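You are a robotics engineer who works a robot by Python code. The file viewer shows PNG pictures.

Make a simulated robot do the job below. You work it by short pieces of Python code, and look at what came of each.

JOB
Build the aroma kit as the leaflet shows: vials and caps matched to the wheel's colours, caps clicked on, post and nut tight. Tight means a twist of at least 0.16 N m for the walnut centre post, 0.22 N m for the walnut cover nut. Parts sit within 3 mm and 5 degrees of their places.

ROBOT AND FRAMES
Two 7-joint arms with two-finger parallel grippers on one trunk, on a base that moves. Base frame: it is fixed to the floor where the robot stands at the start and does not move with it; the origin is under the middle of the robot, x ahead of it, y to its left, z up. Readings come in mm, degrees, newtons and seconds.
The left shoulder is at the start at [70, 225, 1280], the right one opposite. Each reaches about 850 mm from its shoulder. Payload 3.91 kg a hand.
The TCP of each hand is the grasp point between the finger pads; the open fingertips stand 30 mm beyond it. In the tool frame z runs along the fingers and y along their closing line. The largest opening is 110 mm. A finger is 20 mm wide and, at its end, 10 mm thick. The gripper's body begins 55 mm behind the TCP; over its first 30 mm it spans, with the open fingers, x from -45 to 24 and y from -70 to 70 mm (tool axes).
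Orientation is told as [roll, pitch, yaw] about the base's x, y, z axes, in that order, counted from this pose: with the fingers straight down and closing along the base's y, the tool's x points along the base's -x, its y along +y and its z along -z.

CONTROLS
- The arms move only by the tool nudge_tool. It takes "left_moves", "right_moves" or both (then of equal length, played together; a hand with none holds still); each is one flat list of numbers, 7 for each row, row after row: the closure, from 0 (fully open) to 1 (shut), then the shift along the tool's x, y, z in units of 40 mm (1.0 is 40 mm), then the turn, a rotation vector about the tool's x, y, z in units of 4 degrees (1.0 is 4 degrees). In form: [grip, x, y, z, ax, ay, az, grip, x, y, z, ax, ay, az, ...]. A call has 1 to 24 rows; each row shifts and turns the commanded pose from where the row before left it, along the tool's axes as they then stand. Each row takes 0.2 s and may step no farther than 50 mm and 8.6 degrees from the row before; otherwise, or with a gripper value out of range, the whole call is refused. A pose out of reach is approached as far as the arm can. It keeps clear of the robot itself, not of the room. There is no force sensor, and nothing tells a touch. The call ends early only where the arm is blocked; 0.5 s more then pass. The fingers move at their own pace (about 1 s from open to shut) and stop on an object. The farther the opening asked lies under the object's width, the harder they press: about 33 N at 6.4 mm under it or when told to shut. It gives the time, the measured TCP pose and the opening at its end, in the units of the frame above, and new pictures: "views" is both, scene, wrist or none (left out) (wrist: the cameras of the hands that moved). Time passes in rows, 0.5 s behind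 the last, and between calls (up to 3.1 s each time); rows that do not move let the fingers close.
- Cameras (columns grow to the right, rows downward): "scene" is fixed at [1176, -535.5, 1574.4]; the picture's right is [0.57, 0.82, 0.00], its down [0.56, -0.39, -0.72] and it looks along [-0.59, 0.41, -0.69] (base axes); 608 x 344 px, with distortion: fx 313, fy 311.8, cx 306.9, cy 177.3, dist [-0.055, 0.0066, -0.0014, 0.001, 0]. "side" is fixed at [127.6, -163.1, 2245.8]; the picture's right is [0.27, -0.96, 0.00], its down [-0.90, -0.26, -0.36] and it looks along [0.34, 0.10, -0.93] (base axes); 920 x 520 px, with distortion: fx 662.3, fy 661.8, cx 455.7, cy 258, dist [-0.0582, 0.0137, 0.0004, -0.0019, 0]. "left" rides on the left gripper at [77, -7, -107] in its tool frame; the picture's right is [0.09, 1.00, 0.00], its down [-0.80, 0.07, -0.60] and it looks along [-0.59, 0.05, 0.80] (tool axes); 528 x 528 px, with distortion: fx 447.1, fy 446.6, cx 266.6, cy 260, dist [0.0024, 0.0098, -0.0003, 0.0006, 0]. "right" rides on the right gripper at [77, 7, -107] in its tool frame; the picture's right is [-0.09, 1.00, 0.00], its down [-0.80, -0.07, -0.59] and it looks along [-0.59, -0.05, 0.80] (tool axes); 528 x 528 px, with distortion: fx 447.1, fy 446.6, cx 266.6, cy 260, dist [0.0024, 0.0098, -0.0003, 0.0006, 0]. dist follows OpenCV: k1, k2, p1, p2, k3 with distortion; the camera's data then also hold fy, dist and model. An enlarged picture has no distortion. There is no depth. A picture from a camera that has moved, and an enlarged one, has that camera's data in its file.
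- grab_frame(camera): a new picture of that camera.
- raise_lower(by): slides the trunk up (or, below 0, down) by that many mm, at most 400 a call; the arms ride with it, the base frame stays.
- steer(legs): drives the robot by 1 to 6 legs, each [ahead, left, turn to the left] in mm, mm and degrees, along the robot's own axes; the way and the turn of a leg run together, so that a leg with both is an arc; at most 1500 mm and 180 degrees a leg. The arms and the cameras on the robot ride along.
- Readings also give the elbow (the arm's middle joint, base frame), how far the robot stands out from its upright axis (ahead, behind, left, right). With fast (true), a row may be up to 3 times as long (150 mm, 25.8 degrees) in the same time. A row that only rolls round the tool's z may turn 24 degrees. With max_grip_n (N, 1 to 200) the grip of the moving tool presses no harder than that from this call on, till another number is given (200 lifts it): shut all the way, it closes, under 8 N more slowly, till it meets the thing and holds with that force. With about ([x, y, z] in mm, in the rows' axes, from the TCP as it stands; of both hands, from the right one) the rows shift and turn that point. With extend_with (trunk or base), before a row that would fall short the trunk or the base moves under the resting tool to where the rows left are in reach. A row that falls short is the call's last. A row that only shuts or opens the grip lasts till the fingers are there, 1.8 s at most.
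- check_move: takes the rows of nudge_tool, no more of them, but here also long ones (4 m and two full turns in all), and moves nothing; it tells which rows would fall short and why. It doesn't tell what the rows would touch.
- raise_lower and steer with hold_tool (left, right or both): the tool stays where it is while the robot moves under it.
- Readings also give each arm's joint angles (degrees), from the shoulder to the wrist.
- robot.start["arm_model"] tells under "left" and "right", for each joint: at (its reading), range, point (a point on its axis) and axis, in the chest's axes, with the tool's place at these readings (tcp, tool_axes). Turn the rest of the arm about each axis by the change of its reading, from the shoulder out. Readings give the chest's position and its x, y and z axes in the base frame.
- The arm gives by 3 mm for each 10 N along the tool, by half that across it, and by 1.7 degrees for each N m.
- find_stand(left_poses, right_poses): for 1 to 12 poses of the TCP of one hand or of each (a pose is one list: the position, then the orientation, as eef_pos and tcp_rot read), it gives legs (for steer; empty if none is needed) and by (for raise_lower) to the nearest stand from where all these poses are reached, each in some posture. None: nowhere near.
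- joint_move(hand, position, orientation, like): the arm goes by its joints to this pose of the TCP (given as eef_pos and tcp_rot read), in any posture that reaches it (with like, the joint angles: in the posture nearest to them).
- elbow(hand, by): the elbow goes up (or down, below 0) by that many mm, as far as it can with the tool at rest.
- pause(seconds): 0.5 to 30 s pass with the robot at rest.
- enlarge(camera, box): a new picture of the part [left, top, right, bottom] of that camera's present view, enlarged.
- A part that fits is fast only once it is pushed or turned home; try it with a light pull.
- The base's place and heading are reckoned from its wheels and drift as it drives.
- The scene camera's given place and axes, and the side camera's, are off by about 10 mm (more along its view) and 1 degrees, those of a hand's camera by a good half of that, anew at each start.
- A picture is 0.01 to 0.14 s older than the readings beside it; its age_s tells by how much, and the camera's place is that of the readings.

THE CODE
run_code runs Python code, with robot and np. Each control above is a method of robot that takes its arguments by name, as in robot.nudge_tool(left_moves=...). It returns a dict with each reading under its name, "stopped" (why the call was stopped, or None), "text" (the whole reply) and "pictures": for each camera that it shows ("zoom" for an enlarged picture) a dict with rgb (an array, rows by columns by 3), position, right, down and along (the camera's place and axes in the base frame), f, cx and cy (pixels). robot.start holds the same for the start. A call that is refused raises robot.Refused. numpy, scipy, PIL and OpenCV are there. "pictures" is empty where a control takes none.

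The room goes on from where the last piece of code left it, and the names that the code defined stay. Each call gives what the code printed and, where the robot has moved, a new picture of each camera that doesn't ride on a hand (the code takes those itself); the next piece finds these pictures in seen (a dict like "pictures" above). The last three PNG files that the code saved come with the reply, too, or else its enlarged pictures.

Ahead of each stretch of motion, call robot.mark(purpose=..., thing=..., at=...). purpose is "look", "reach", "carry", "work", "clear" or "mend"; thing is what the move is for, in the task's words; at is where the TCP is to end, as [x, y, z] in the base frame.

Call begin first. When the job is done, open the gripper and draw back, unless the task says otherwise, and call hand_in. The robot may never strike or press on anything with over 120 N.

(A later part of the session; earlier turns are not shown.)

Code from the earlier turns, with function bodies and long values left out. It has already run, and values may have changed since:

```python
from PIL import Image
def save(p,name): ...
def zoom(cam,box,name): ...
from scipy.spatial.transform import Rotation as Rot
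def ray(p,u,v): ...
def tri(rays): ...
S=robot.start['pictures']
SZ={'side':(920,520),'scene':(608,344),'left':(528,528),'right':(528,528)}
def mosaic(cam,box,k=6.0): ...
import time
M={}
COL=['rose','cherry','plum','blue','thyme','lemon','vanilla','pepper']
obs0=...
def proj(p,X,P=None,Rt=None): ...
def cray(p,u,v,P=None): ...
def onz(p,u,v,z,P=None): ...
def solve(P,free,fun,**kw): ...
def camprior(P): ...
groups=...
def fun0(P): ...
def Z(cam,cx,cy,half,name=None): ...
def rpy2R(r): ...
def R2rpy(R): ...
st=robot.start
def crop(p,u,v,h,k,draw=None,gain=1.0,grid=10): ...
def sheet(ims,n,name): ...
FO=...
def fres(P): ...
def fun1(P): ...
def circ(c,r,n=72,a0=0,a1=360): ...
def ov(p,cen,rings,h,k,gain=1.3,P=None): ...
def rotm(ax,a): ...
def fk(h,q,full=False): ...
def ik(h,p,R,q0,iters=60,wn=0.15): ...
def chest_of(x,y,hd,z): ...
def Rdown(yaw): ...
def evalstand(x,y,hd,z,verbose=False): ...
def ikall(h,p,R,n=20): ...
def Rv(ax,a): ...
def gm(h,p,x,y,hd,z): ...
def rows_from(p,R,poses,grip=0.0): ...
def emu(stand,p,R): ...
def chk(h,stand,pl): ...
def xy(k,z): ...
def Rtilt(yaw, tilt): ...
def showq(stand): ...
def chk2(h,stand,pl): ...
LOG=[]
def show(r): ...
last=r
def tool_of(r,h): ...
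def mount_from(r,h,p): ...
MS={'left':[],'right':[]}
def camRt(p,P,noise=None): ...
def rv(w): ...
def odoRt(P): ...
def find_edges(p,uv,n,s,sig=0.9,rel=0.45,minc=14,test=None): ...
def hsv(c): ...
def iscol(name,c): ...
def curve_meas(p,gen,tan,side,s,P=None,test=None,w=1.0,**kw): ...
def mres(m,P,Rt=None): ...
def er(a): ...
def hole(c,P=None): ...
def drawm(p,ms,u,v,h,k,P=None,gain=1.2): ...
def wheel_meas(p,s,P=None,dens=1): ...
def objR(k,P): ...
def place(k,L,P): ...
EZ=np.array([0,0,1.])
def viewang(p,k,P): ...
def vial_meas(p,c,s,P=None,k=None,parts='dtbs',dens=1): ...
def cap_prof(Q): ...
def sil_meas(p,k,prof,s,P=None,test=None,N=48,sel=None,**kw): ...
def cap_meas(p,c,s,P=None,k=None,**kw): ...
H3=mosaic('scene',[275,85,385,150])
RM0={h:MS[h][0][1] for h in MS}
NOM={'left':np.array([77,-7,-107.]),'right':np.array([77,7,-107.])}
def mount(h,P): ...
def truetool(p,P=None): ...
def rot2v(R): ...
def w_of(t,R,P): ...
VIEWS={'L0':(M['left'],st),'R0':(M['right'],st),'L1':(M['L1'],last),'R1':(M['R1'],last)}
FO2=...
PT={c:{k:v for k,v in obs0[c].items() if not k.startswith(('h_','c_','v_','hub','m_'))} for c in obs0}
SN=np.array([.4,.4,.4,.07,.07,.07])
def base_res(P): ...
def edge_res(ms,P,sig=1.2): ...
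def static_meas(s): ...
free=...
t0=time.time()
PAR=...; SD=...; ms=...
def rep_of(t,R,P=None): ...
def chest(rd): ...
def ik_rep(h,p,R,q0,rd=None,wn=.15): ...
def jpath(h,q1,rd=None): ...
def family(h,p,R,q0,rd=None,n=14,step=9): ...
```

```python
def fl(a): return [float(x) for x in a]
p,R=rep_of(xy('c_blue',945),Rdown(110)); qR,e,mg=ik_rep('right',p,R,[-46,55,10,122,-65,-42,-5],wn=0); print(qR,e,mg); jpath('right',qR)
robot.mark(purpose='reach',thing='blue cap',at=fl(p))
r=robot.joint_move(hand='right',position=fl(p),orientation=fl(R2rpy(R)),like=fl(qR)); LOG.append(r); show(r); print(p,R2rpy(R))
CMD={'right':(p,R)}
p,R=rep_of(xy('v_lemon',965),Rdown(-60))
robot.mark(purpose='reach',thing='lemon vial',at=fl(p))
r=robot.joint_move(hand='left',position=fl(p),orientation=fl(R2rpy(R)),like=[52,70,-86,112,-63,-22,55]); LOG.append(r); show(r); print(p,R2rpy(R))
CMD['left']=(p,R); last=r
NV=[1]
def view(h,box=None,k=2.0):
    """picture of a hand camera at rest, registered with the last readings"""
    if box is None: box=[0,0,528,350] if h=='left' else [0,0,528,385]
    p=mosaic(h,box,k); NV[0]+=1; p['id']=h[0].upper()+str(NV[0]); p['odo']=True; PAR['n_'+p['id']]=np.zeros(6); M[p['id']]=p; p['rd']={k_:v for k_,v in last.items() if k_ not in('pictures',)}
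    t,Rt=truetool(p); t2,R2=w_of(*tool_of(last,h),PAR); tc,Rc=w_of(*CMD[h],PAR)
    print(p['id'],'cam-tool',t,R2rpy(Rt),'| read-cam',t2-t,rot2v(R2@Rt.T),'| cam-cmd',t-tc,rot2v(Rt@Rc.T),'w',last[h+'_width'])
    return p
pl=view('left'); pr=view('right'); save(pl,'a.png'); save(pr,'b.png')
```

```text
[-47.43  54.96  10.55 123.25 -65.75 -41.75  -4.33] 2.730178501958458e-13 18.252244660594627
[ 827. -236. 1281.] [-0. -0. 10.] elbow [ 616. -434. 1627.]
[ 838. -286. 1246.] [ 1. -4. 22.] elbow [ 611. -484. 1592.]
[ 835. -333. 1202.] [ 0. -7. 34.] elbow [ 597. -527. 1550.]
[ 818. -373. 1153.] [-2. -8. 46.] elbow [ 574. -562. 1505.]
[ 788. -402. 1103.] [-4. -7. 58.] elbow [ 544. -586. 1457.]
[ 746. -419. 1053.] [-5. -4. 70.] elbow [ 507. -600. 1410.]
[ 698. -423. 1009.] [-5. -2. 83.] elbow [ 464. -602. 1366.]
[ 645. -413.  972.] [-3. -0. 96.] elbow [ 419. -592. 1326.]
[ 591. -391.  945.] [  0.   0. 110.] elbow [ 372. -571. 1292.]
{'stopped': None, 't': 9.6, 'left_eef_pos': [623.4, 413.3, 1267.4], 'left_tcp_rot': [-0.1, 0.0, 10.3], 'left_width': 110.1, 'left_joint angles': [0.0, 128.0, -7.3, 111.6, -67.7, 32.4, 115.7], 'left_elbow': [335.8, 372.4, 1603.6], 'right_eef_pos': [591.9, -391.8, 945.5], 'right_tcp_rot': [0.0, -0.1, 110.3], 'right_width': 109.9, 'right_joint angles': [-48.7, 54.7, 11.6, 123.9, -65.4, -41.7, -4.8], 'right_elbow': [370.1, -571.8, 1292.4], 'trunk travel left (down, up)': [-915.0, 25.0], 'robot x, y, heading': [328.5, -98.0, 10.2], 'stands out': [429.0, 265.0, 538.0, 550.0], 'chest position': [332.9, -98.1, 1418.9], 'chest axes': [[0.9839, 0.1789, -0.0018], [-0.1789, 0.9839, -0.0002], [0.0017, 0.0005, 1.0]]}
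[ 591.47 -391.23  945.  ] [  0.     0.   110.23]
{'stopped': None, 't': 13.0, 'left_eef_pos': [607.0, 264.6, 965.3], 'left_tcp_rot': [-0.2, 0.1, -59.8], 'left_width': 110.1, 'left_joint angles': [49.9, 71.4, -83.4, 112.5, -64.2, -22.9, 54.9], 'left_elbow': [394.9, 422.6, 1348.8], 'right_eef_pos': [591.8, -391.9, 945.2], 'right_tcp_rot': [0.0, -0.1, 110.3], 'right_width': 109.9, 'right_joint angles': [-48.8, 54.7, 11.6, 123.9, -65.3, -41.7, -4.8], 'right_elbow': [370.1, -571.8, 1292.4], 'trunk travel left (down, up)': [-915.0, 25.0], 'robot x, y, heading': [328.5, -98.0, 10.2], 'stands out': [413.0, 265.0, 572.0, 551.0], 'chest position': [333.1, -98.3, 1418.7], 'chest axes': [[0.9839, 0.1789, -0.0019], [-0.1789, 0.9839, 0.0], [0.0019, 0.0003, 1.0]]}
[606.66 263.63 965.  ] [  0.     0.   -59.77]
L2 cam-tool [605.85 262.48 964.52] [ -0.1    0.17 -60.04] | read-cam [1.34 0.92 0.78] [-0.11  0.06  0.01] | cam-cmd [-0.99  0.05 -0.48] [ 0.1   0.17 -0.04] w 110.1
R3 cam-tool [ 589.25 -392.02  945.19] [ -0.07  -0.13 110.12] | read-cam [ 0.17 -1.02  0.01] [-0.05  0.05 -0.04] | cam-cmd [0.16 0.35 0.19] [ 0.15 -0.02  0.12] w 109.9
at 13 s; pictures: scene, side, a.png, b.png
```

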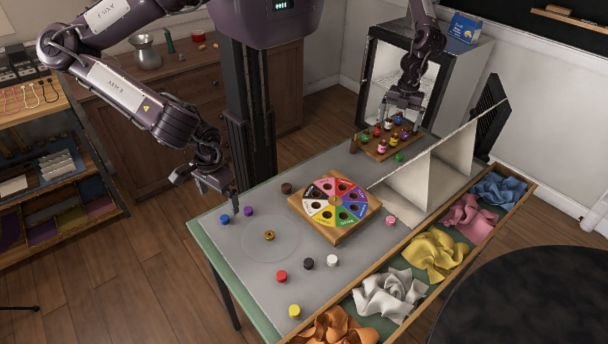

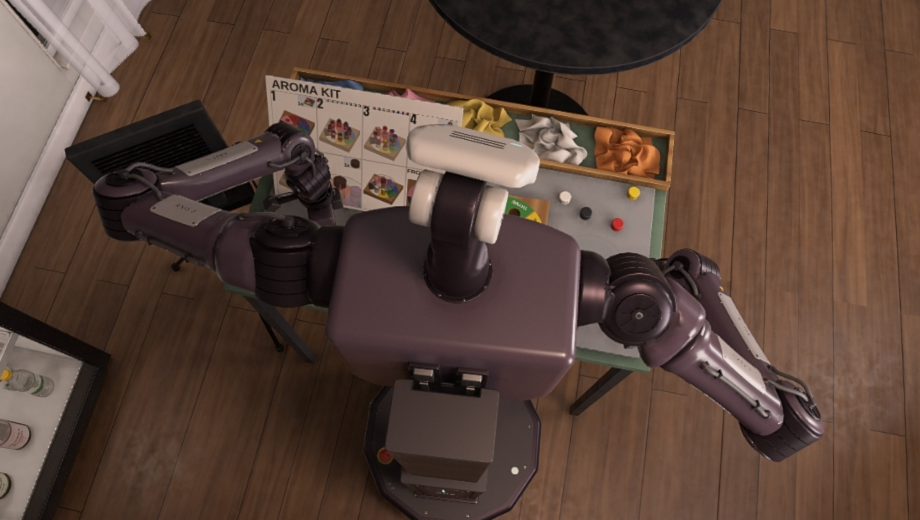

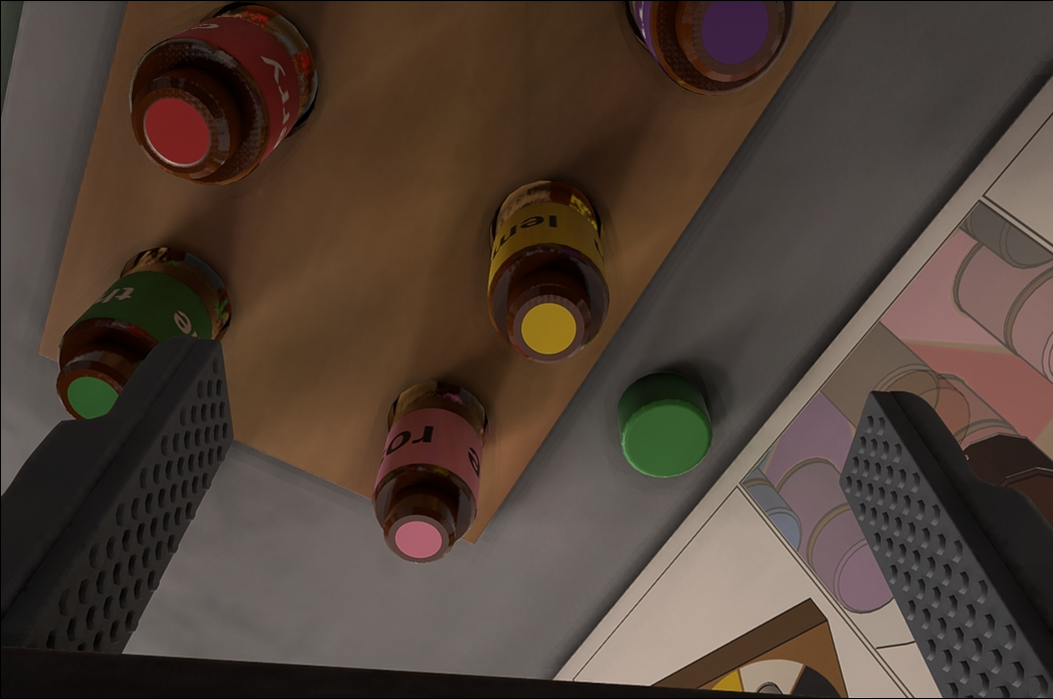

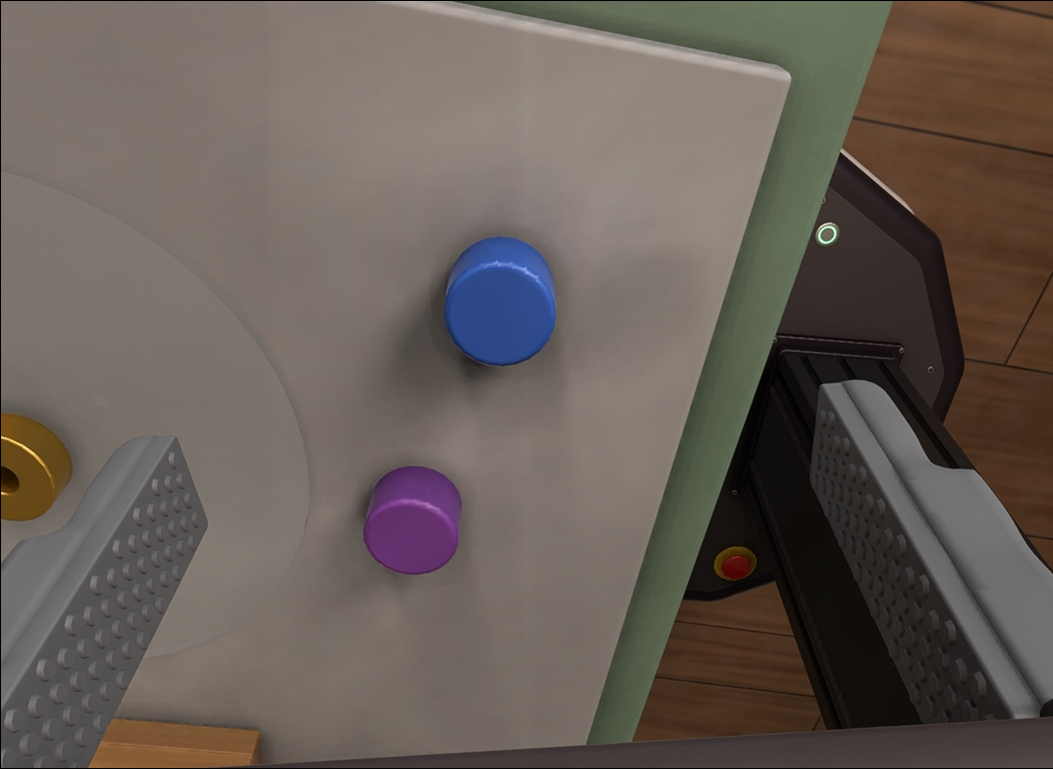

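```python
class Track(dict):
    def __init__(s,d): super().__init__(d); s.used=set()
    def __getitem__(s,k): s.used.add(k); return super().__getitem__(k)
    def get(s,k,d=None):
        s.used.add(k); return super().get(k,d)
def gn(P,free,blocks,it=6,verbose=False):
    P=dict(P); free=list(dict.fromkeys(free)); ix={}; n=0
    for k in free: ix[k]=n; n+=len(P[k])
    deps=[]
    for b in blocks:
        T_=Track(P); b(T_); deps.append([k for k in free if k in T_.used])
    for i in range(it):
        A=np.eye(n)*1e-6; g=np.zeros(n); cost=0
        for b,ds in zip(blocks,deps):
            if not ds: continue
            r0=np.asarray(b(P)); rob=getattr(b,'rob',None)
            w=np.ones(len(r0)) if rob is None else 1/(1+(r0/rob)**2)
            cols=[];J=[]
            for k in ds:
                for j in range(len(P[k])):
                    v=P[k]; v2=v.astype(float).copy(); v2[j]+=1e-4; P[k]=v2; J.append((np.asarray(b(P))-r0)/1e-4); P[k]=v; cols.append(ix[k]+j)
            J=np.array(J).T; A[np.ix_(cols,cols)]+=J.T@(J*w[:,None]); g[cols]+=J.T@(w*r0); cost+=(w*r0**2).sum()
        dx=-np.linalg.solve(A,g)
        for k in free: P[k]=P[k]+dx[ix[k]:ix[k]+len(P[k])]
        if verbose: print(i,round(cost,1),np.abs(dx).max().round(3))
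        if np.abs(dx).max()<.004: break
    C=np.linalg.inv(A); sd=np.sqrt(np.diag(C))
    return P,{k:sd[ix[k]:ix[k]+len(P[k])] for k in free}
def eblock(ms,sig=1.0):
    def b(P):
        Rt=camRt(ms[0]['p'],P); return np.concatenate([mres(m,P,Rt) for m in ms])/sig
    b.rob=.8/sig; b.ms=ms; return b
def eb(ms,sig=1.0): return [eblock(ms,sig)] if ms else []
def prior(k,mu,sg): 
    mu=np.array(mu,float); return lambda P:(P[k]-mu)/sg
def viewblock(p,rd=None):
    rd=rd or p['rd']; h=p['cam']
    def b(P):
        t,Rt=truetool(p,P); t2,R2=tool_of(rd,h)
        if p.get('odo'): t2,R2=w_of(t2,R2,P)
        return np.r_[(t-t2)/.8,rot2v(Rt@R2.T)/.12,P['n_'+p['id']]/SN]
    return b
def static_blocks(s):
    B=[]
    for c in('side','scene','right','R1'): B+=eb(wheel_meas(M[c],s),1.3)
    for c,cs in dict(side=COL,scene=COL,left=['blue','plum','pepper']).items():
        for k in cs: B+=eb(vial_meas(M[c],k,min(s,3),parts='dtb'),1.2)
    for c,cs in dict(side=[k for k in COL if k!='plum'],scene=COL,right=['blue','plum','cherry','pepper'],R1=['cherry','pepper','vanilla','lemon','rose'],L1=['thyme']).items():
        for k in cs: B+=eb(cap_meas(M[c],k,s),1.3)
    return B
SB=static_blocks(3)+[base_res]
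def stat(B,P=None):
    P=P or PAR
    for b in B:
        if hasattr(b,'ms'):
            e=np.concatenate([mres(m,P) for m in b.ms]); print('  n',len(e),'med',np.median(np.abs(e)).round(2),'inl',(np.abs(e)<1).mean().round(2),end=';')
    print()
def L2meas(s):
    B=[viewblock(pl),viewblock(pr)]
    for k in('lemon','rose','cherry','thyme','plum'): B+=eb(vial_meas(pl,k,s,parts='d' if s>4 else 'dtbs'))
    B+=eb(cap_meas(pl,'thyme',s))+eb(cap_meas(pr,'blue',s))+eb(cap_meas(pr,'plum',s)); return B
XB=[]
for s_ in(10,4,3):
    B=L2meas(s_); PAR,SD=gn(PAR,['n_L2','n_R3'],B) if s_==10 else gn(PAR,free+['n_L2','n_R3'],SB+B,4,True); stat(B)
XB+=B; free+=['n_L2','n_R3']
for k in free:
    if k.startswith(('cam','odo','mt','n_','wheel','vdim','cdim','fing','v_lemon','tv_lemon','c_blue')): print(k,PAR[k],SD[k])
print(truetool(pl)[0],truetool(pr)[0])
Image.fromarray(drawm(pl,[m for b in B if hasattr(b,'ms') for m in b.ms],400,340,350,2,gain=1.5)).save('a.png')
```

```text
n 20 med 0.13 inl 1.0;  n 20 med 0.16 inl 1.0;  n 20 med 0.19 inl 0.85;  n 20 med 0.2 inl 0.65;  n 13 med 0.04 inl 1.0;  n 41 med 0.71 inl 0.68;  n 43 med 0.3 inl 0.93;  n 47 med 0.32 inl 0.87;
0 355.0 1.547
1 321.1 0.115
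2 321.0 0.043
3 321.0 0.02
  n 48 med 0.09 inl 0.9;  n 26 med 0.05 inl 0.88;  n 59 med 0.3 inl 0.81;  n 28 med 0.08 inl 0.96;  n 21 med 0.11 inl 0.9;  n 39 med 0.46 inl 0.82;  n 48 med 0.2 inl 0.92;  n 47 med 0.18 inl 0.94;
0 320.9 0.021
1 320.8 0.008
2 320.9 0.003
  n 49 med 0.07 inl 0.9;  n 27 med 0.07 inl 0.96;  n 57 med 0.28 inl 0.82;  n 28 med 0.09 inl 1.0;  n 23 med 0.13 inl 0.87;  n 38 med 0.5 inl 0.76;  n 48 med 0.18 inl 0.94;  n 47 med 0.17 inl 0.94;
cam_side [-3.15  9.07  9.18  0.48 -0.03 -0.58] [0.93 0.99 0.93 0.04 0.04 0.04]
cam_scene [ 5.43  5.1  23.68 -0.71  0.57 -1.52] [0.94 0.66 0.77 0.03 0.04 0.03]
cam_left [-1.47 -0.06 -2.52  0.15 -0.28  0.09] [0.38 0.45 0.54 0.06 0.07 0.06]
cam_right [ 5.83 -4.87 -3.56  0.97  0.1   0.03] [0.3  0.43 0.52 0.05 0.05 0.05]
odo [-1.91 -1.79 -0.27] [0.43 0.46 0.05]
fing [ 9.99  0.82 29.92] [0.05 0.08 0.49]
mt_left [  78.51   -8.64 -109.14    0.21   -0.31    0.01] [0.26 0.3  0.56 0.09 0.09 0.05]
mt_right [  82.69   13.1  -106.68    1.11   -0.08    0.11] [0.23 0.24 0.54 0.08 0.07 0.05]
wheel [719.18 -95.93 865.9  165.14] [0.4  0.43 0.58 0.05]
vdim [ 5.79 13.54 14.17 42.76] [0.02 0.04 0.1  0.11]
cdim [13.38 17.99  1.27] [0.03 0.21 0.25]
n_L0 [ 0.29  0.17 -0.25 -0.01  0.02  0.02] [0.35 0.34 0.29 0.05 0.05 0.06]
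n_R0 [ 0.07 -0.22  0.15 -0.05  0.04 -0.03] [0.34 0.34 0.26 0.05 0.05 0.05]
n_L1 [-0.01 -0.48 -0.39 -0.01  0.03 -0.01] [0.34 0.34 0.32 0.05 0.05 0.06]
n_R1 [ 0.39  0.4   0.56  0.03 -0.04  0.05] [0.33 0.32 0.27 0.05 0.05 0.05]
v_lemon [606.71 262.3  897.77] [0.39 0.42 0.58]
tv_lemon [0.   0.11] [0.18 0.16]
c_blue [ 588.84 -391.47  849.35] [0.51 0.45 0.62]
n_L2 [ 0.25  0.22  0.46 -0.03 -0.03 -0.02] [0.33 0.32 0.28 0.06 0.06 0.05]
n_R3 [-0.14 -0.38 -0.35 -0.04  0.02 -0.01] [0.34 0.34 0.3  0.06 0.06 0.06]
[605.6  262.5  965.27] [ 587.54 -392.78  944.64]
at 13 s; pictures: a.png
```

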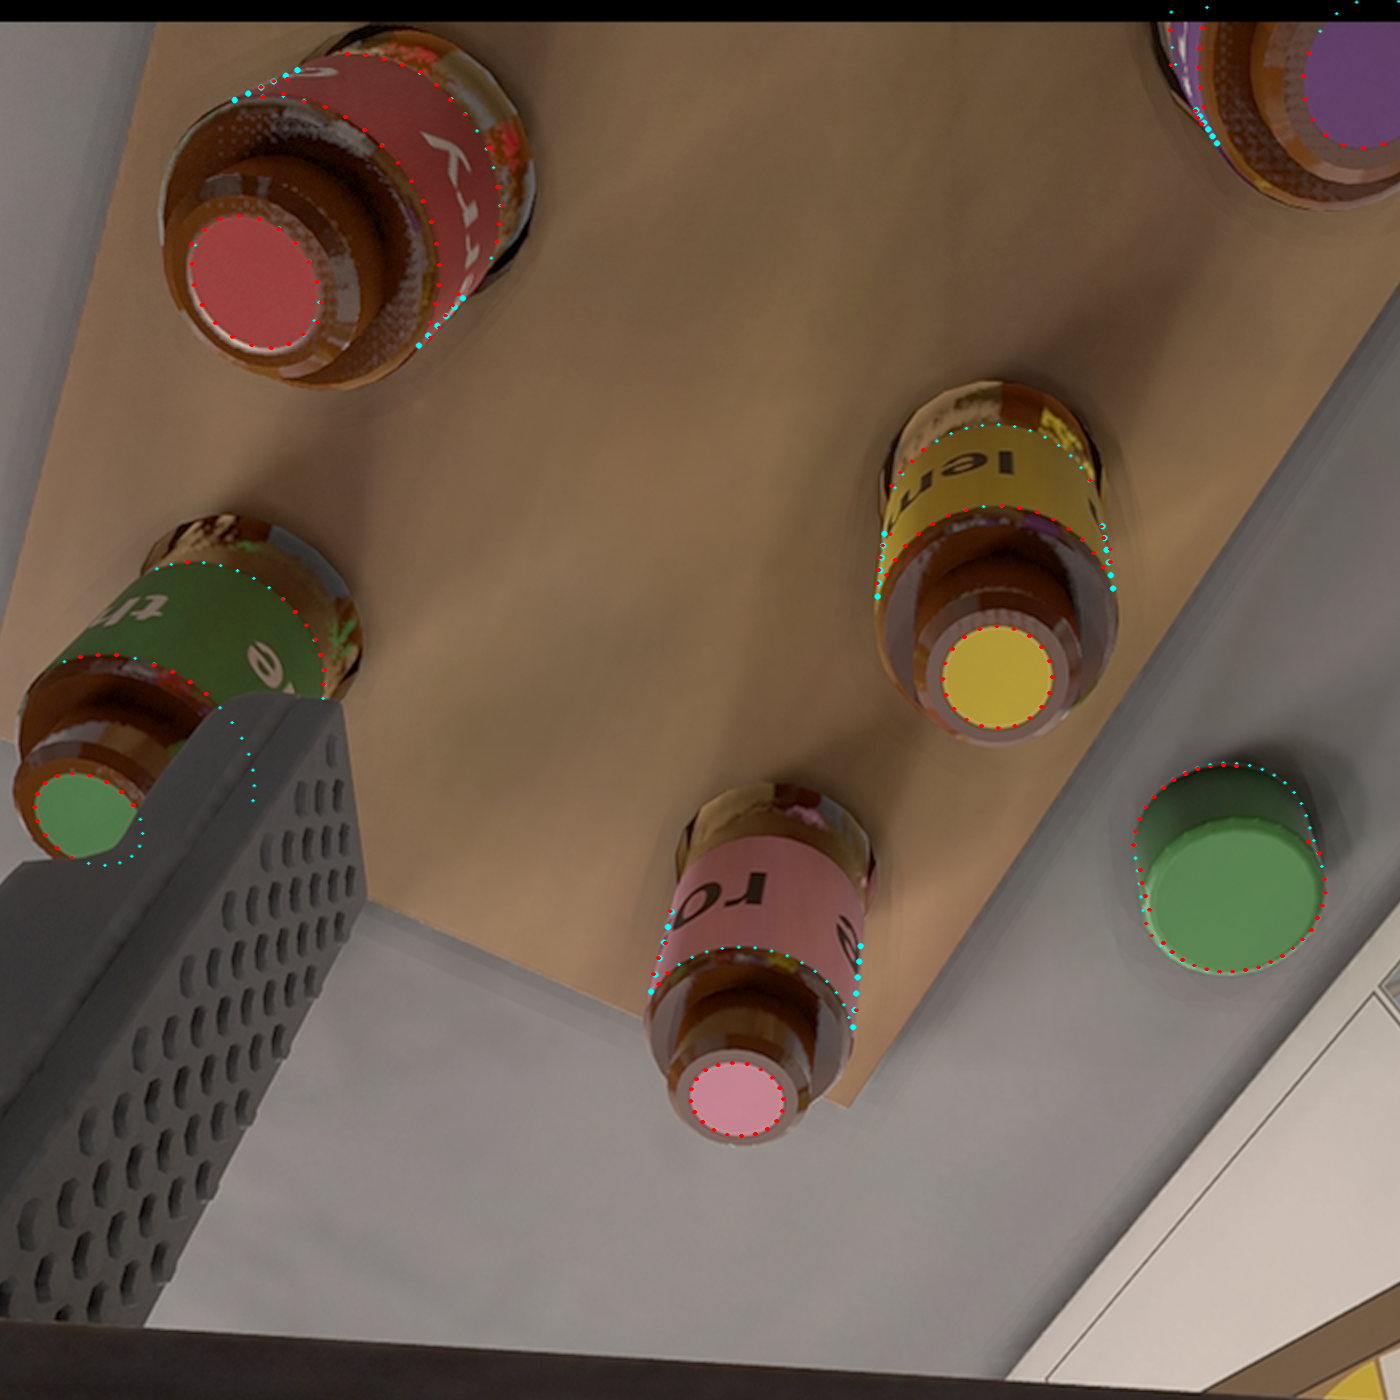

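```python
from scipy.spatial.transform import Slerp
BEL={'left':truetool(pl),'right':truetool(pr)}; GRIP={'left':0.0,'right':0.0}
def G_(w): return float(np.clip(1-w/110,0,1))
def W(p,R=None,g=None,r=0,v=45): return dict(p=np.array(p,float),R=(Rdown(R) if np.isscalar(R) else R),g=g,r=r,v=v)
def plan(p0,R0,g0,wps,acc=22.,wmax=8.2):
    Ps=[np.array(p0,float)]+[w['p'] for w in wps]; Rs=[R0]; gs=[]
    for w in wps: Rs.append(Rs[-1] if w['R'] is None else w['R']); g0=g0 if w['g'] is None else w['g']; gs.append(g0)
    n=len(wps); L=[np.linalg.norm(Ps[i+1]-Ps[i]) for i in range(n)]
    U=np.concatenate([i+np.arange(200)/200 for i in range(n)]+[[n]]); seg=np.minimum(U.astype(int),n-1); f=U-seg
    X=np.array(Ps)[seg]*(1-f[:,None])+np.array(Ps)[seg+1]*f[:,None]
    for i in range(1,n):
        r=min(wps[i-1]['r'],L[i-1]*(.5 if i>1 and wps[i-2]['r'] else .999),L[i]*(.5 if wps[i]['r'] else .999))
        if r<=0: continue
        ua,ub=i-r/L[i-1],i+r/L[i]; m=(U>ua)&(U<ub); t=np.where(U[m]<i,.5*(U[m]-ua)/(i-ua),.5+.5*(U[m]-i)/(ub-i))[:,None]
        A=Ps[i]+(Ps[i-1]-Ps[i])*r/L[i-1]; B_=Ps[i]+(Ps[i+1]-Ps[i])*r/L[i]; X[m]=(1-t)**2*A+2*t*(1-t)*Ps[i]+t*t*B_
    sl=Slerp(np.arange(n+1),Rot.from_matrix(np.array(Rs))); ang=np.array([np.linalg.norm(rot2v(Rs[i].T@Rs[i+1])) for i in range(n)])
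    dp=np.linalg.norm(np.diff(X,axis=0),axis=1); da=ang[seg[:-1]]/200; ds=np.maximum(np.maximum(dp,da*45/wmax),1e-6)
    vm=np.array([w['v'] for w in wps],float)[seg[:-1]]; vm=np.minimum(45,vm*ds/np.maximum(dp,1e-9)); v=np.r_[vm,0.]; v[0]=0
    for i in range(len(ds)): v[i+1]=min(v[i+1],np.sqrt(v[i]**2+2*acc*ds[i]))
    for i in range(len(ds)-1,-1,-1): v[i]=min(v[i],np.sqrt(v[i+1]**2+2*acc*ds[i]))
    T_=np.r_[0,np.cumsum(2*ds/np.maximum(v[:-1]+v[1:],1e-6))]; N=max(1,int(np.ceil(T_[-1]-.05)))
    u=np.interp(np.arange(1,N+1)*T_[-1]/N,T_,U); u[-1]=n
    return [(np.array([np.interp(x,U,X[:,j]) for j in range(3)]),sl(x).as_matrix(),gs[min(int(np.ceil(x))-1,n-1)]) for x in u]
def run(**kw):
    """left=/right= lists of (p,R,g); other keys go to nudge_tool"""
    global last
    hs=[h for h in('left','right') if h in kw]; ps={h:list(kw.pop(h)) for h in hs}; N=max(len(v) for v in ps.values())
    for h in hs: ps[h]+= [ps[h][-1]]*(N-len(ps[h]))
    for a in range(0,N,24):
        args={h+'_moves':rows_from(*BEL[h],ps[h][a:a+24]) for h in hs}
        r=robot.nudge_tool(**args,**kw); LOG.append({k:v for k,v in r.items() if k!='pictures'}); last=r
        for h in hs:
            e=ps[h][a:a+24][-1]; pc,Rc=CMD[h]; CMD[h]=(pc+Rc@BEL[h][1].T@(e[0]-BEL[h][0]),Rc@BEL[h][1].T@e[1]); BEL[h]=(e[0],e[1]); GRIP[h]=e[2]
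            t2,R2=w_of(*tool_of(r,h),PAR)
            print(h,'t',r['t'],'rows',len(ps[h][a:a+24]),'read',t2.round(1),'-aim',(t2-e[0]).round(1),rot2v(R2@e[1].T).round(1),'w',r[h+'_width'],'q',np.round(r[h+'_joint angles']).astype(int),'chest z',r['chest position'][2])
        if r['stopped']: print('STOPPED',r['text']); raise RuntimeError(r['stopped'])
    return r
def path(h,*wps,**kw): return plan(*BEL[h],GRIP[h],wps,**kw)
def then(ps,*wps,**kw): return ps+plan(*ps[-1],wps,**kw)
def gripr(ps,g): return ps+[(ps[-1][0],ps[-1][1],g)]
def here(h,g=None): return [(BEL[h][0],BEL[h][1],GRIP[h] if g is None else g)]
def check(h,ps):
    k=max(1,int(np.ceil(len(ps)/24))); q=ps[::-1][::k][::-1]
    t=robot.check_move(**{h+'_moves':rows_from(*BEL[h],q)})['text']
    if t!='every row is in reach': print('CHECK',t); raise RuntimeError(t)
ZG=-5  # TCP below the vial's top
v=PAR['v_lemon']
ps=path('left',W(v+[0,0,45],-60,G_(42),r=15,v=20),W(v+[0,0,ZG],v=22))
for p_,R_,g_ in ps: print(p_,R2rpy(R_),g_)
robot.mark(purpose='reach',thing='lemon vial',at=fl(ps[-1][0]))
r=run(left=ps); print(r['text'])
pl=view('left'); save(pl,'a.png')
```

```text
[606.01 262.43 956.93] [ -0.07   0.06 -60.07] 0.6181818181818182
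[606.6  262.32 939.28] [  0.   0. -60.] 0.6181818181818182
[606.71 262.3  920.11] [  0.   0. -60.] 0.6181818181818182
[606.71 262.3  901.12] [  0.   0. -60.] 0.6181818181818182
[606.71 262.3  892.77] [  0.   0. -60.] 0.6181818181818182
left t 14.4 rows 5 read [609.2 260.6 892.1] -aim [ 2.5 -1.7 -0.7] [ 0.2  0.  -0.2] w 42.5 q [ 44  64 -86 101 -54 -25  47] chest z 1418.7
t: 14.4
left_eef_pos: [609.6, 262.0, 892.1]
left_tcp_rot: [0.1, 0.2, -59.9]
left_width: 42.5
left_joint angles: [43.6, 64.4, -86.4, 101.0, -53.5, -25.2, 47.4]
left_elbow: [413.2, 410.3, 1311.1]
right_eef_pos: [591.8, -391.9, 945.2]
right_tcp_rot: [0.0, -0.1, 110.3]
right_width: 109.9
right_joint angles: [-48.9, 54.7, 11.7, 124.0, -65.3, -41.7, -4.8]
right_elbow: [370.1, -571.8, 1292.4]
left joints allow a turn about the tool's z of: [230.0, -130.0]
trunk travel left (down, up): [-915.0, 25.0]
robot x, y, heading: [328.5, -98.0, 10.2]
stands out: [409.0, 265.0, 555.0, 551.0]
chest position: [333.3, -98.3, 1418.7]
chest axes: [[0.9839, 0.179, -0.0021], [-0.179, 0.9839, 0.0], [0.002, 0.0003, 1.0]]
L4 cam-tool [608.17 262.11 893.79] [  0.15   0.14 -60.07] | read-cam [ 1.02 -1.47 -1.69] [ 0.03  0.07 -0.1 ] | cam-cmd [0.63 0.08 1.28] [ 0.22  0.08 -0.14] w 42.5
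at 14 s; pictures: scene, side, a.png
```

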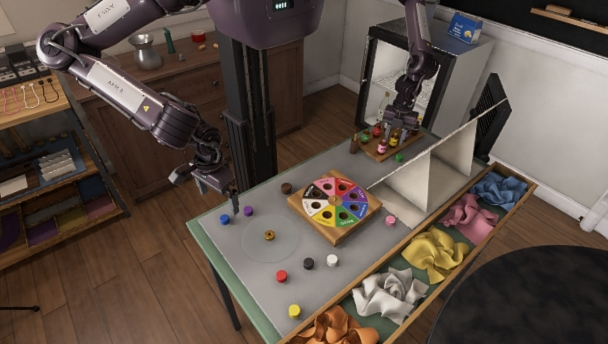

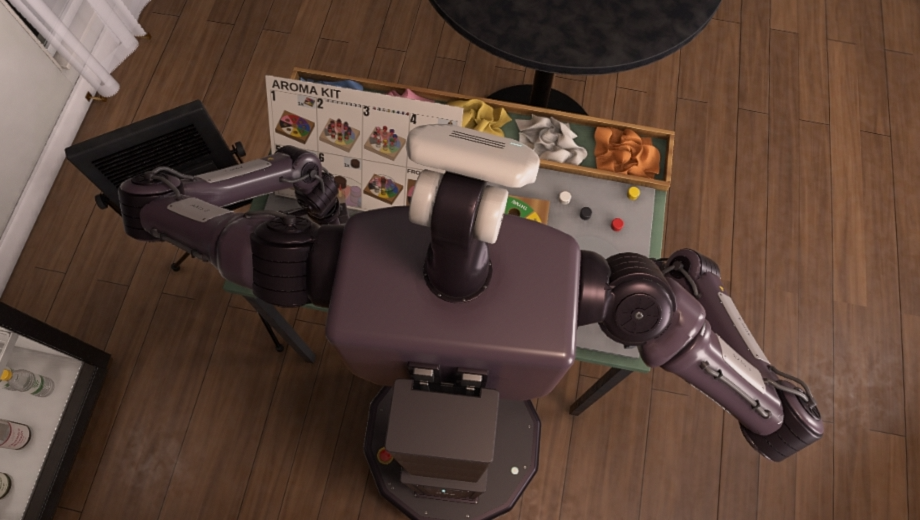

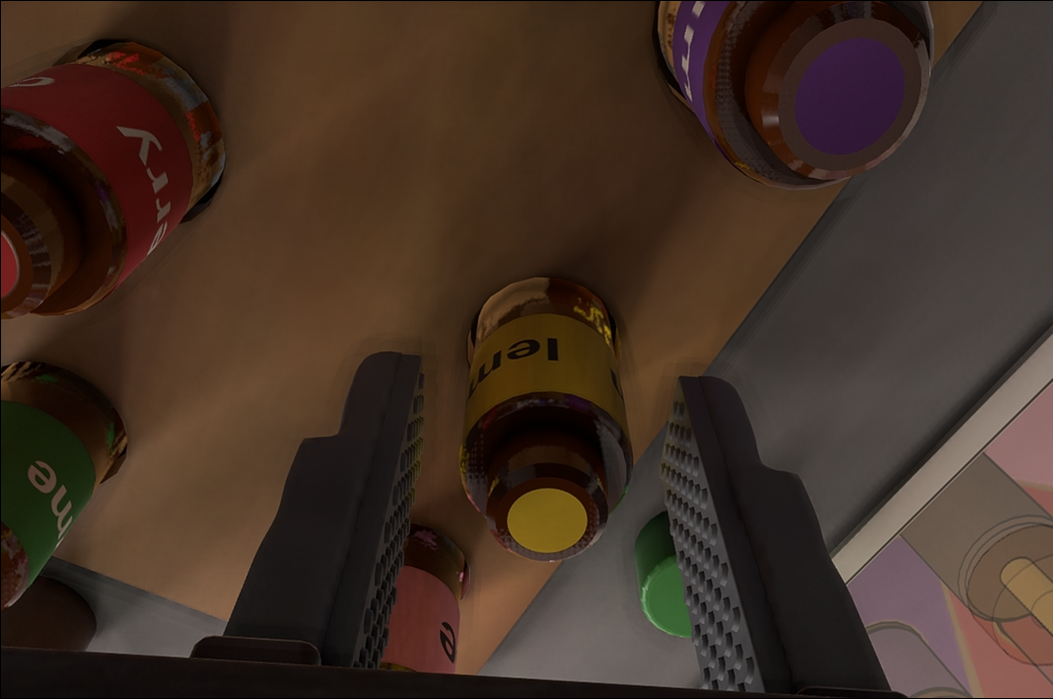

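```python
def iscol(name,c):
    h,s_,v=hsv(c)
    return {'rose':((h>315 or h<4) and .15<s_<.64 and v>45),'cherry':((h>345 or h<10) and s_>.55 and v>28),'plum':(262<h<325 and s_>.3),'blue':(205<h<245 and s_>.3),'thyme':(80<h<150 and s_>.3),'lemon':(35<h<60 and s_>.65 and v>35),'vanilla':(s_<.27 and v>55),'pepper':(s_<.4 and v<95),'wood':(15<h<40 and .3<s_<.8)}[name]
def rack_meas(p,s,cs):
    B=[]
    for k in cs: B+=eb(vial_meas(p,k,s,parts='d' if s>6 else 'dtbs'))
    return B
SNW=np.array([1.5,1.5,1.5,.15,.15,.15])
def locate(p,meas,ss=(12,5,3),extra=(),xfree=(),sn=None):
    global PAR
    k='n_'+p['id']
    for s_ in ss:
        B=meas(s_); PAR,SD=gn(PAR,[k]+list(xfree),B+[prior(k,np.zeros(6),SNW if sn is None else sn)]+list(extra),8)
    stat(B); t,Rt=truetool(p); h=p['cam']
    print(p['id'],'n',PAR[k],'sd',SD[k],'\n  tool',t,R2rpy(Rt),' -bel',t-BEL[h][0],rot2v(Rt@BEL[h][1].T))
    for x in xfree: print('  ',x,PAR[x],SD[x])
    p['B']=B; return t,Rt
def showB(p,u,v,h,k,name='a.png',gain=1.6):
    Image.fromarray(drawm(p,[m for b in p['B'] for m in b.ms],u,v,h,k,gain=gain)).save(name)
t,Rt=locate(pl,lambda s:rack_meas(pl,s,['lemon','plum','cherry','thyme']))
print('vial in tool',Rt.T@(PAR['v_lemon']-t))
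for sy,uv in((-1,(420,354)),(1,(679,375))): print(proj(pl,t+Rt@[10,sy*(42.25/2+PAR['fing'][1]),PAR['fing'][2]]),uv)
showB(pl,530,350,230,4)
```

```text
n 56 med 0.16 inl 0.89;  n 40 med 0.15 inl 0.85;  n 41 med 0.36 inl 0.78;  n 21 med 0.24 inl 0.9;
L4 n [-0.17 -1.11 -0.94 -0.06  0.02 -0.03] sd [0.12 0.1  0.08 0.05 0.05 0.02] 
  tool [607.92 260.88 892.9 ] [  0.11   0.1  -60.1 ]  -bel [ 1.21 -1.42  0.13] [ 0.14 -0.04 -0.1 ]
vial in tool [ 1.84 -0.33 -4.87]
[[422.49 351.83]] (420, 354)
[[678.01 371.73]] (679, 375)
at 14 s; pictures: a.png
```

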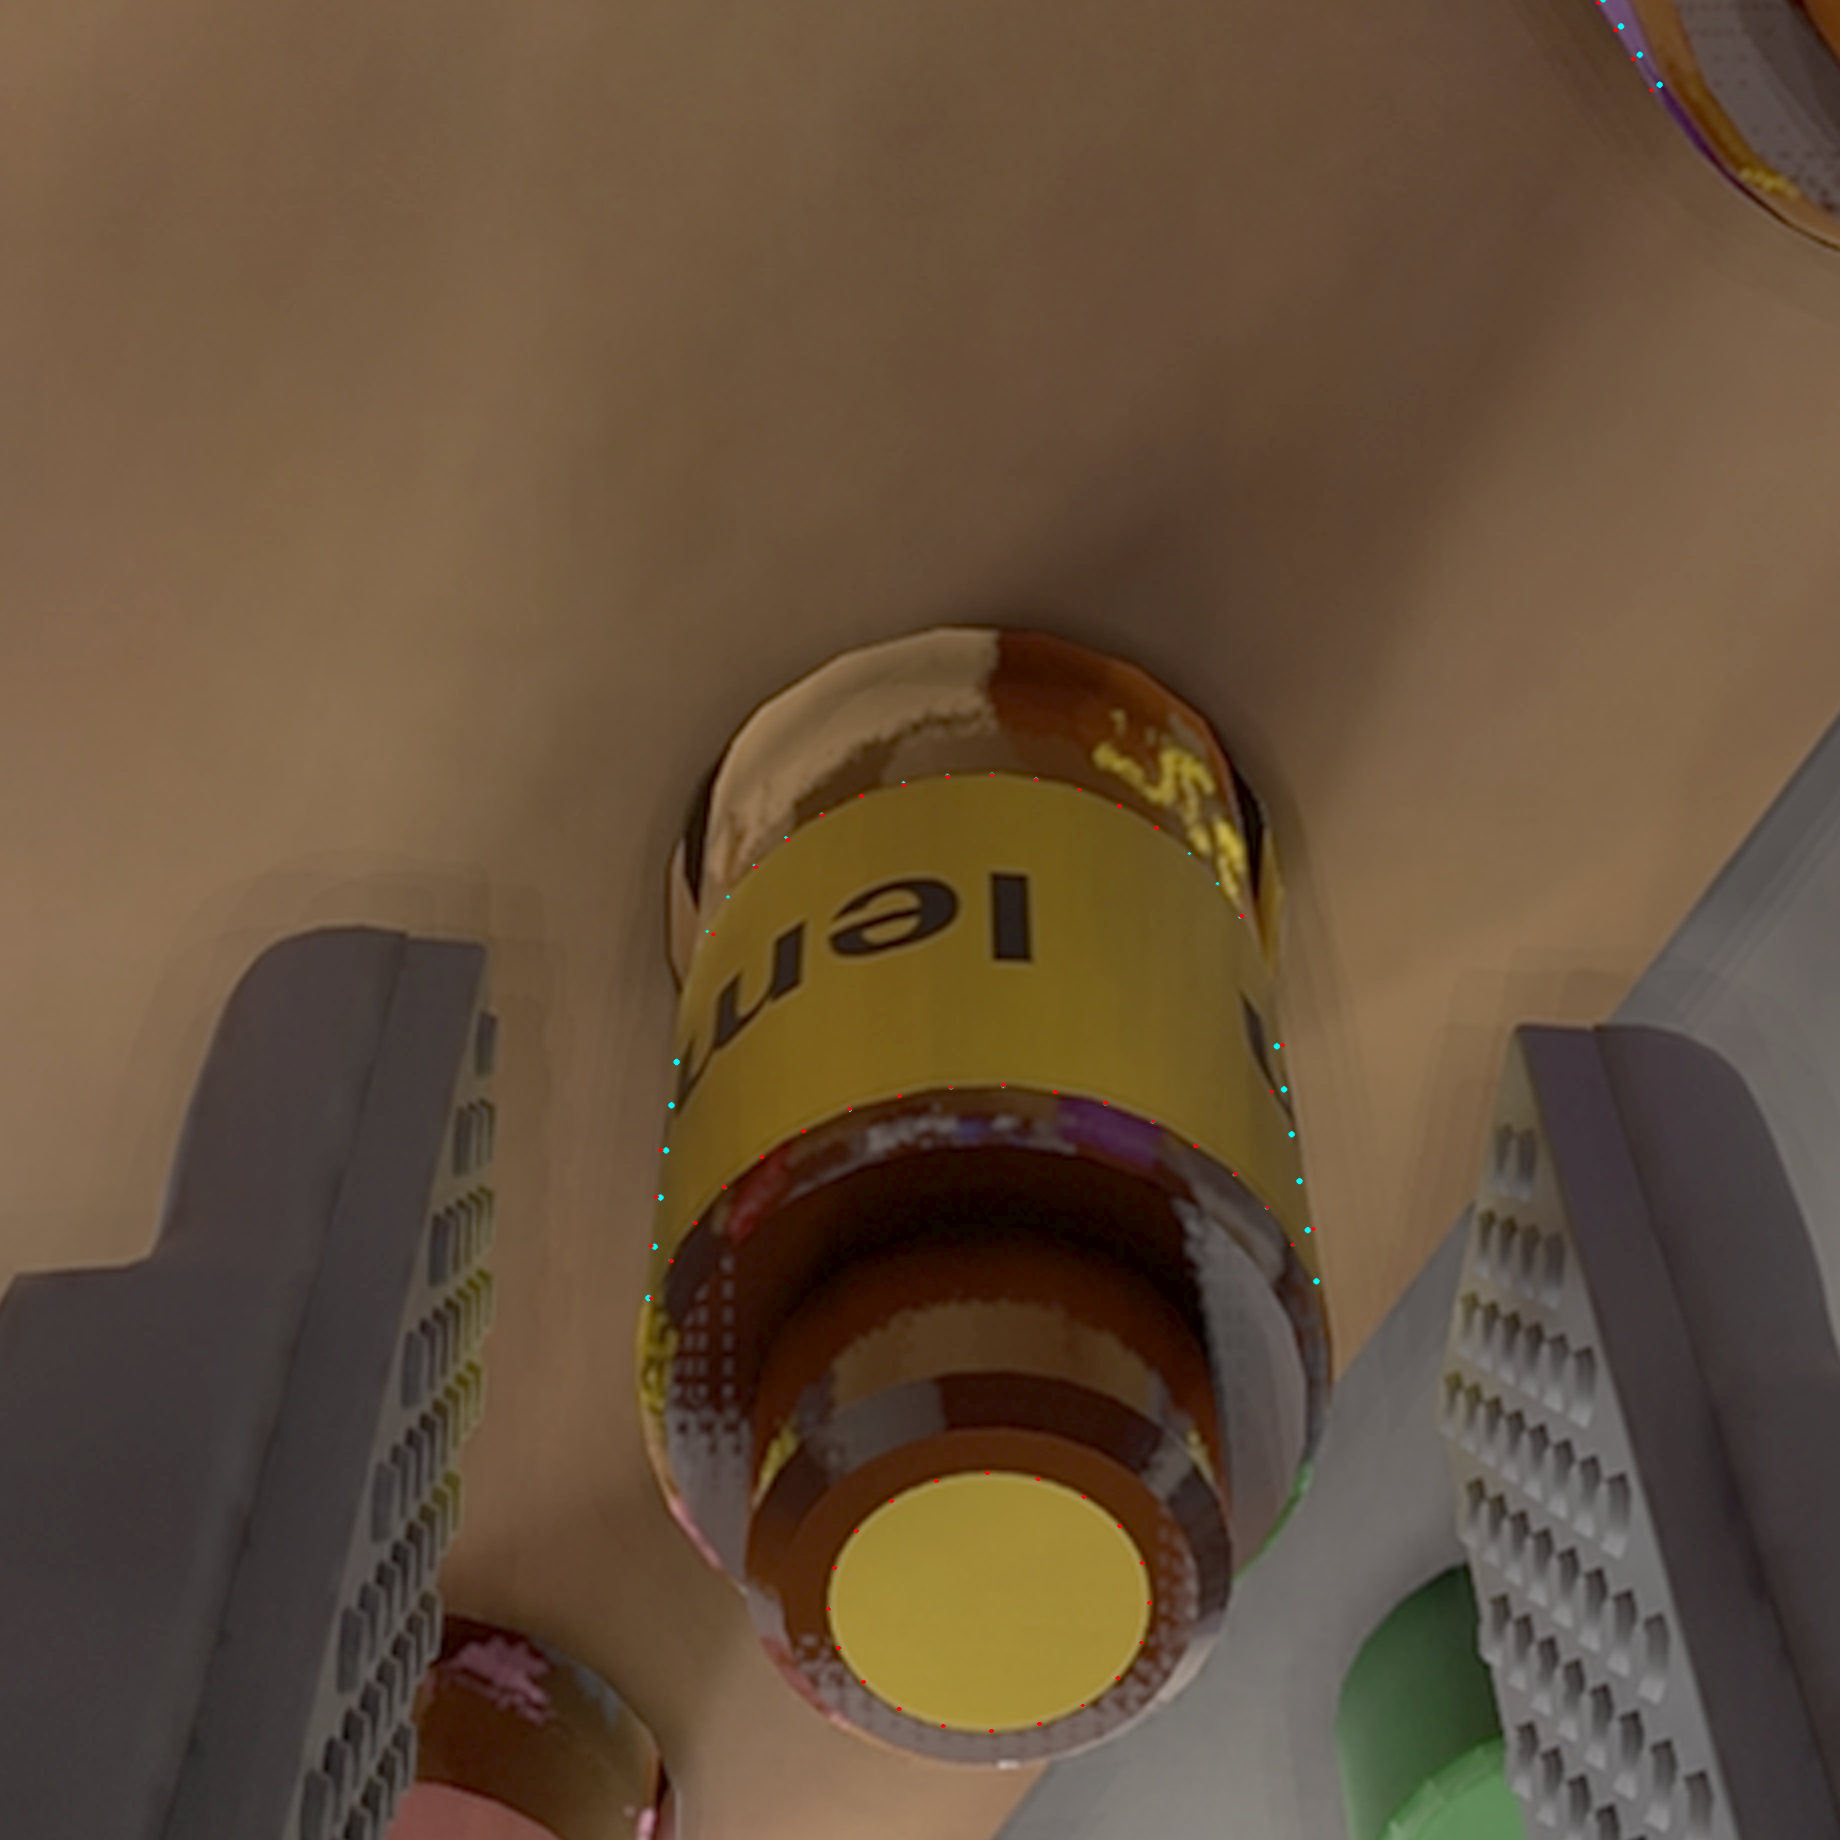

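```python
BEL['left']=(t,Rt)
VH=66.5
HELD={'left':(Rt.T@(PAR['v_lemon']-t)*[1,0,1],Rt.T@objR('v_lemon',PAR))}
def tcp_for(h,pos,yaw,axis=EZ):
    """TCP pose that puts the held thing's origin at pos with its axis along axis"""
    d,Ro=HELD[h]; R=Rdown(yaw) if np.isscalar(yaw) else yaw; a=R@Ro[:,2]; w=np.cross(a,axis); R=Rot.from_rotvec(w).as_matrix()@R
    return np.array(pos)-R@d,R
def carry_vial(c,yaw,gap=8,lift=92):
    t,Rt=BEL['left']; ph,Rh=tcp_for('left',hole(c)+[0,0,VH+gap],yaw)
    top=max(t[2]+lift,ph[2]+45)
    ps=path('left',W(t+[0,0,18],v=20),W(np.r_[t[:2],top],r=22),W(np.r_[ph[:2],top],Rh,r=22),W(ph+[0,0,15],v=25),W(ph,v=12))
    return ps
robot.mark(purpose='reach',thing='lemon vial',at=fl(t))
run(left=here('left',1.0),max_grip_n=20)
ps=carry_vial('lemon',-60); check('left',ps)
robot.mark(purpose='carry',thing='lemon vial',at=fl(ps[-1][0]))
run(left=ps)
pl=view('left'); save(pl,'a.png')
```

```text
left t 15.8 rows 1 read [608.6 261.8 893.3] -aim [0.7 1.  0.4] [-0.2 -0.1  0.1] w 25.9 q [ 44  65 -86 101 -53 -25  47] chest z 1418.7
left t 20.2 rows 16 read [ 751.8 -147.3  937.1] -aim [1.6 2.  1.6] [-0.2  0.   0. ] w 25.6 q [  69  -14 -109   57  -67  -10   92] chest z 1420.2
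L5 cam-tool [ 751.6  -148.24  936.  ] [  0.    -0.03 -60.01] | read-cam [0.23 0.9  1.1 ] [-0.01 -0.12  0.04] | cam-cmd [ 0.61 -0.61 -0.57] [ 0.01  0.23 -0.18] w 25.6
at 20 s; pictures: scene, side, a.png
```

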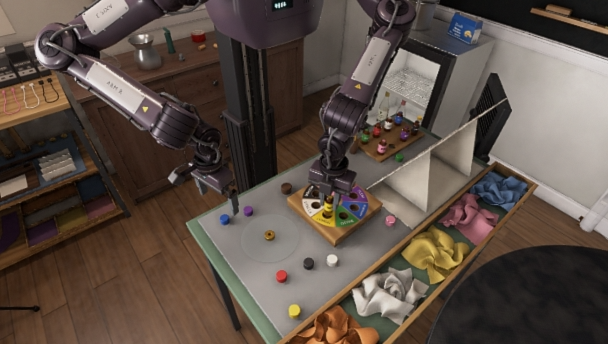

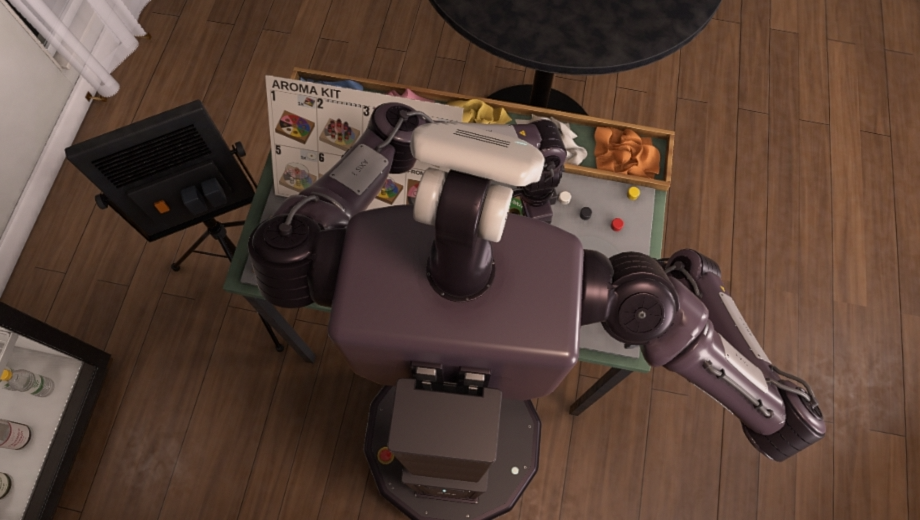

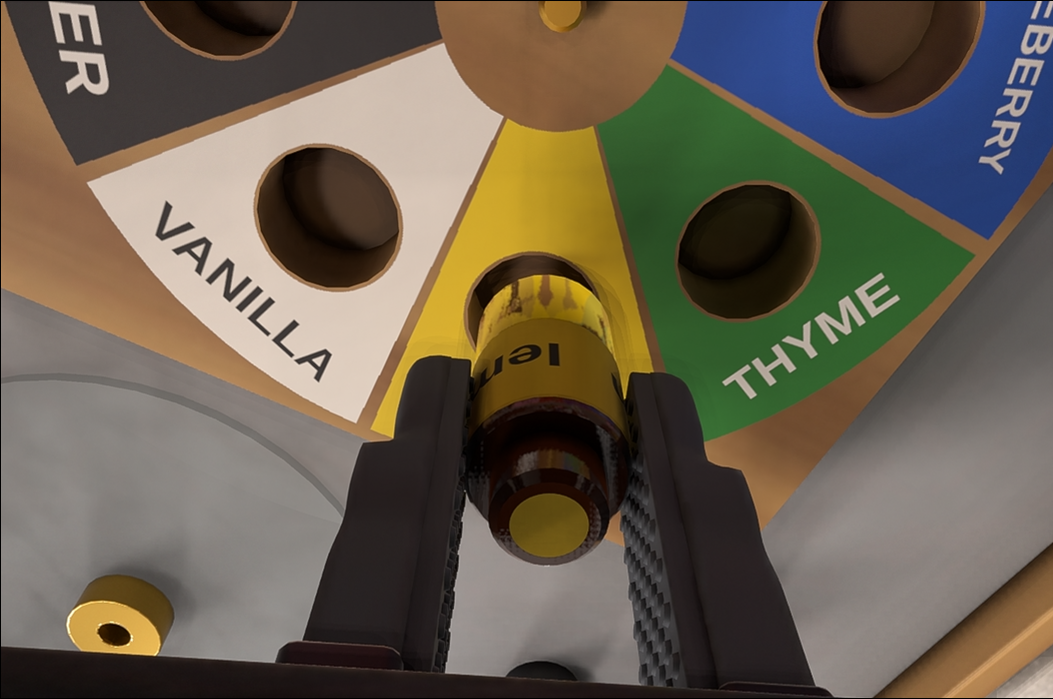

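```python
def sview(X,half=50):
    u,v=proj(M['scene'],X)[0]; b=S['scene']
    x,y=(u-M['scene']['cx'])/M['scene']['f'],(v-M['scene']['cy'])/M['scene']['f']
    return Z('scene',b['cx']+x*b['f'],b['cy']+y*b['fy'],half)
def set_held(h,k,t,Rt):
    d,Ro=HELD[h]; PAR[k]=t+Rt@d; a=Rt@Ro[:,2]; PAR['t'+k]=np.degrees(np.cross(EZ,a))[:2]
def get_held(h,k,t,Rt): HELD[h]=(Rt.T@(PAR[k]-t),Rt.T@objR(k,PAR))
t,Rt=locate(pl,lambda s:eb(wheel_meas(pl,s,dens=2)))
set_held('left','hv',t,Rt); print(PAR['hv'],PAR['thv'])
ps_=sview(PAR['hv']-[0,0,50])
for s_ in(7,4,3):
    B=eb(vial_meas(pl,'lemon',s_,k='hv',parts='dtb',dens=2))
    Bs=eb(vial_meas(ps_,'lemon',3,k='hv',parts='tbs'))
    PAR,SD=gn(PAR,['hv','thv'],B+[prior('thv',[0,0],2.)])
stat(B+Bs); print(PAR['hv'],PAR['thv'],SD)
bot=place('hv',np.array([[0,0,-VH]]),PAR)[0]; print('bottom-hole',bot-hole('lemon'),'in tool',Rt.T@(PAR['hv']-t))
def rings(p,k,rs,n=50,col=(0,255,255)): return [(proj(p,place(k,circ([0,0,z],r,n),PAR)),col) for z,r in rs]
u,v=proj(ps_,PAR['hv']-[0,0,50])[0]
PAR['hh']=hole('lemon')
a=crop(ps_,u,v,90,5,rings(ps_,'hv',[(-VH,13.3),(-42.8,13.5)])+rings(ps_,'hh',[(0,14.8)],col=(255,0,255)),gain=1.5,grid=0)
b=crop(pl,535,370,150,3,rings(pl,'hv',[(-VH,13.3),(-42.8,13.5),(-14.2,13.5),(0,5.8)])+rings(pl,'hh',[(0,14.0)],col=(255,0,255)),gain=1.5,grid=0)
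sheet([a,b],2,'a.png')
```

```text
n 360 med 0.19 inl 1.0;
L5 n [-0.48  1.84 -0.35 -0.02 -0.09 -0.06] sd [0.21 0.24 0.1  0.07 0.06 0.02] 
  tool [ 751.22 -146.49  935.74] [  0.06  -0.1  -60.07]  -bel [1.   2.86 0.21] [-0.19  0.05 -0.07]
[ 750.29 -144.89  940.6 ] [-0.19  0.05]
  n 68 med 0.06 inl 1.0;  n 25 med 0.2 inl 0.92;
[ 750.7  -145.61  940.61] [-0.11  0.03] {'hv': array([0.11, 0.14, 0.26]), 'thv': array([0.26, 0.39])}
bottom-hole [1.39 2.02 8.21] in tool [ 1.01 -0.   -4.87]
at 20 s; pictures: a.png
```

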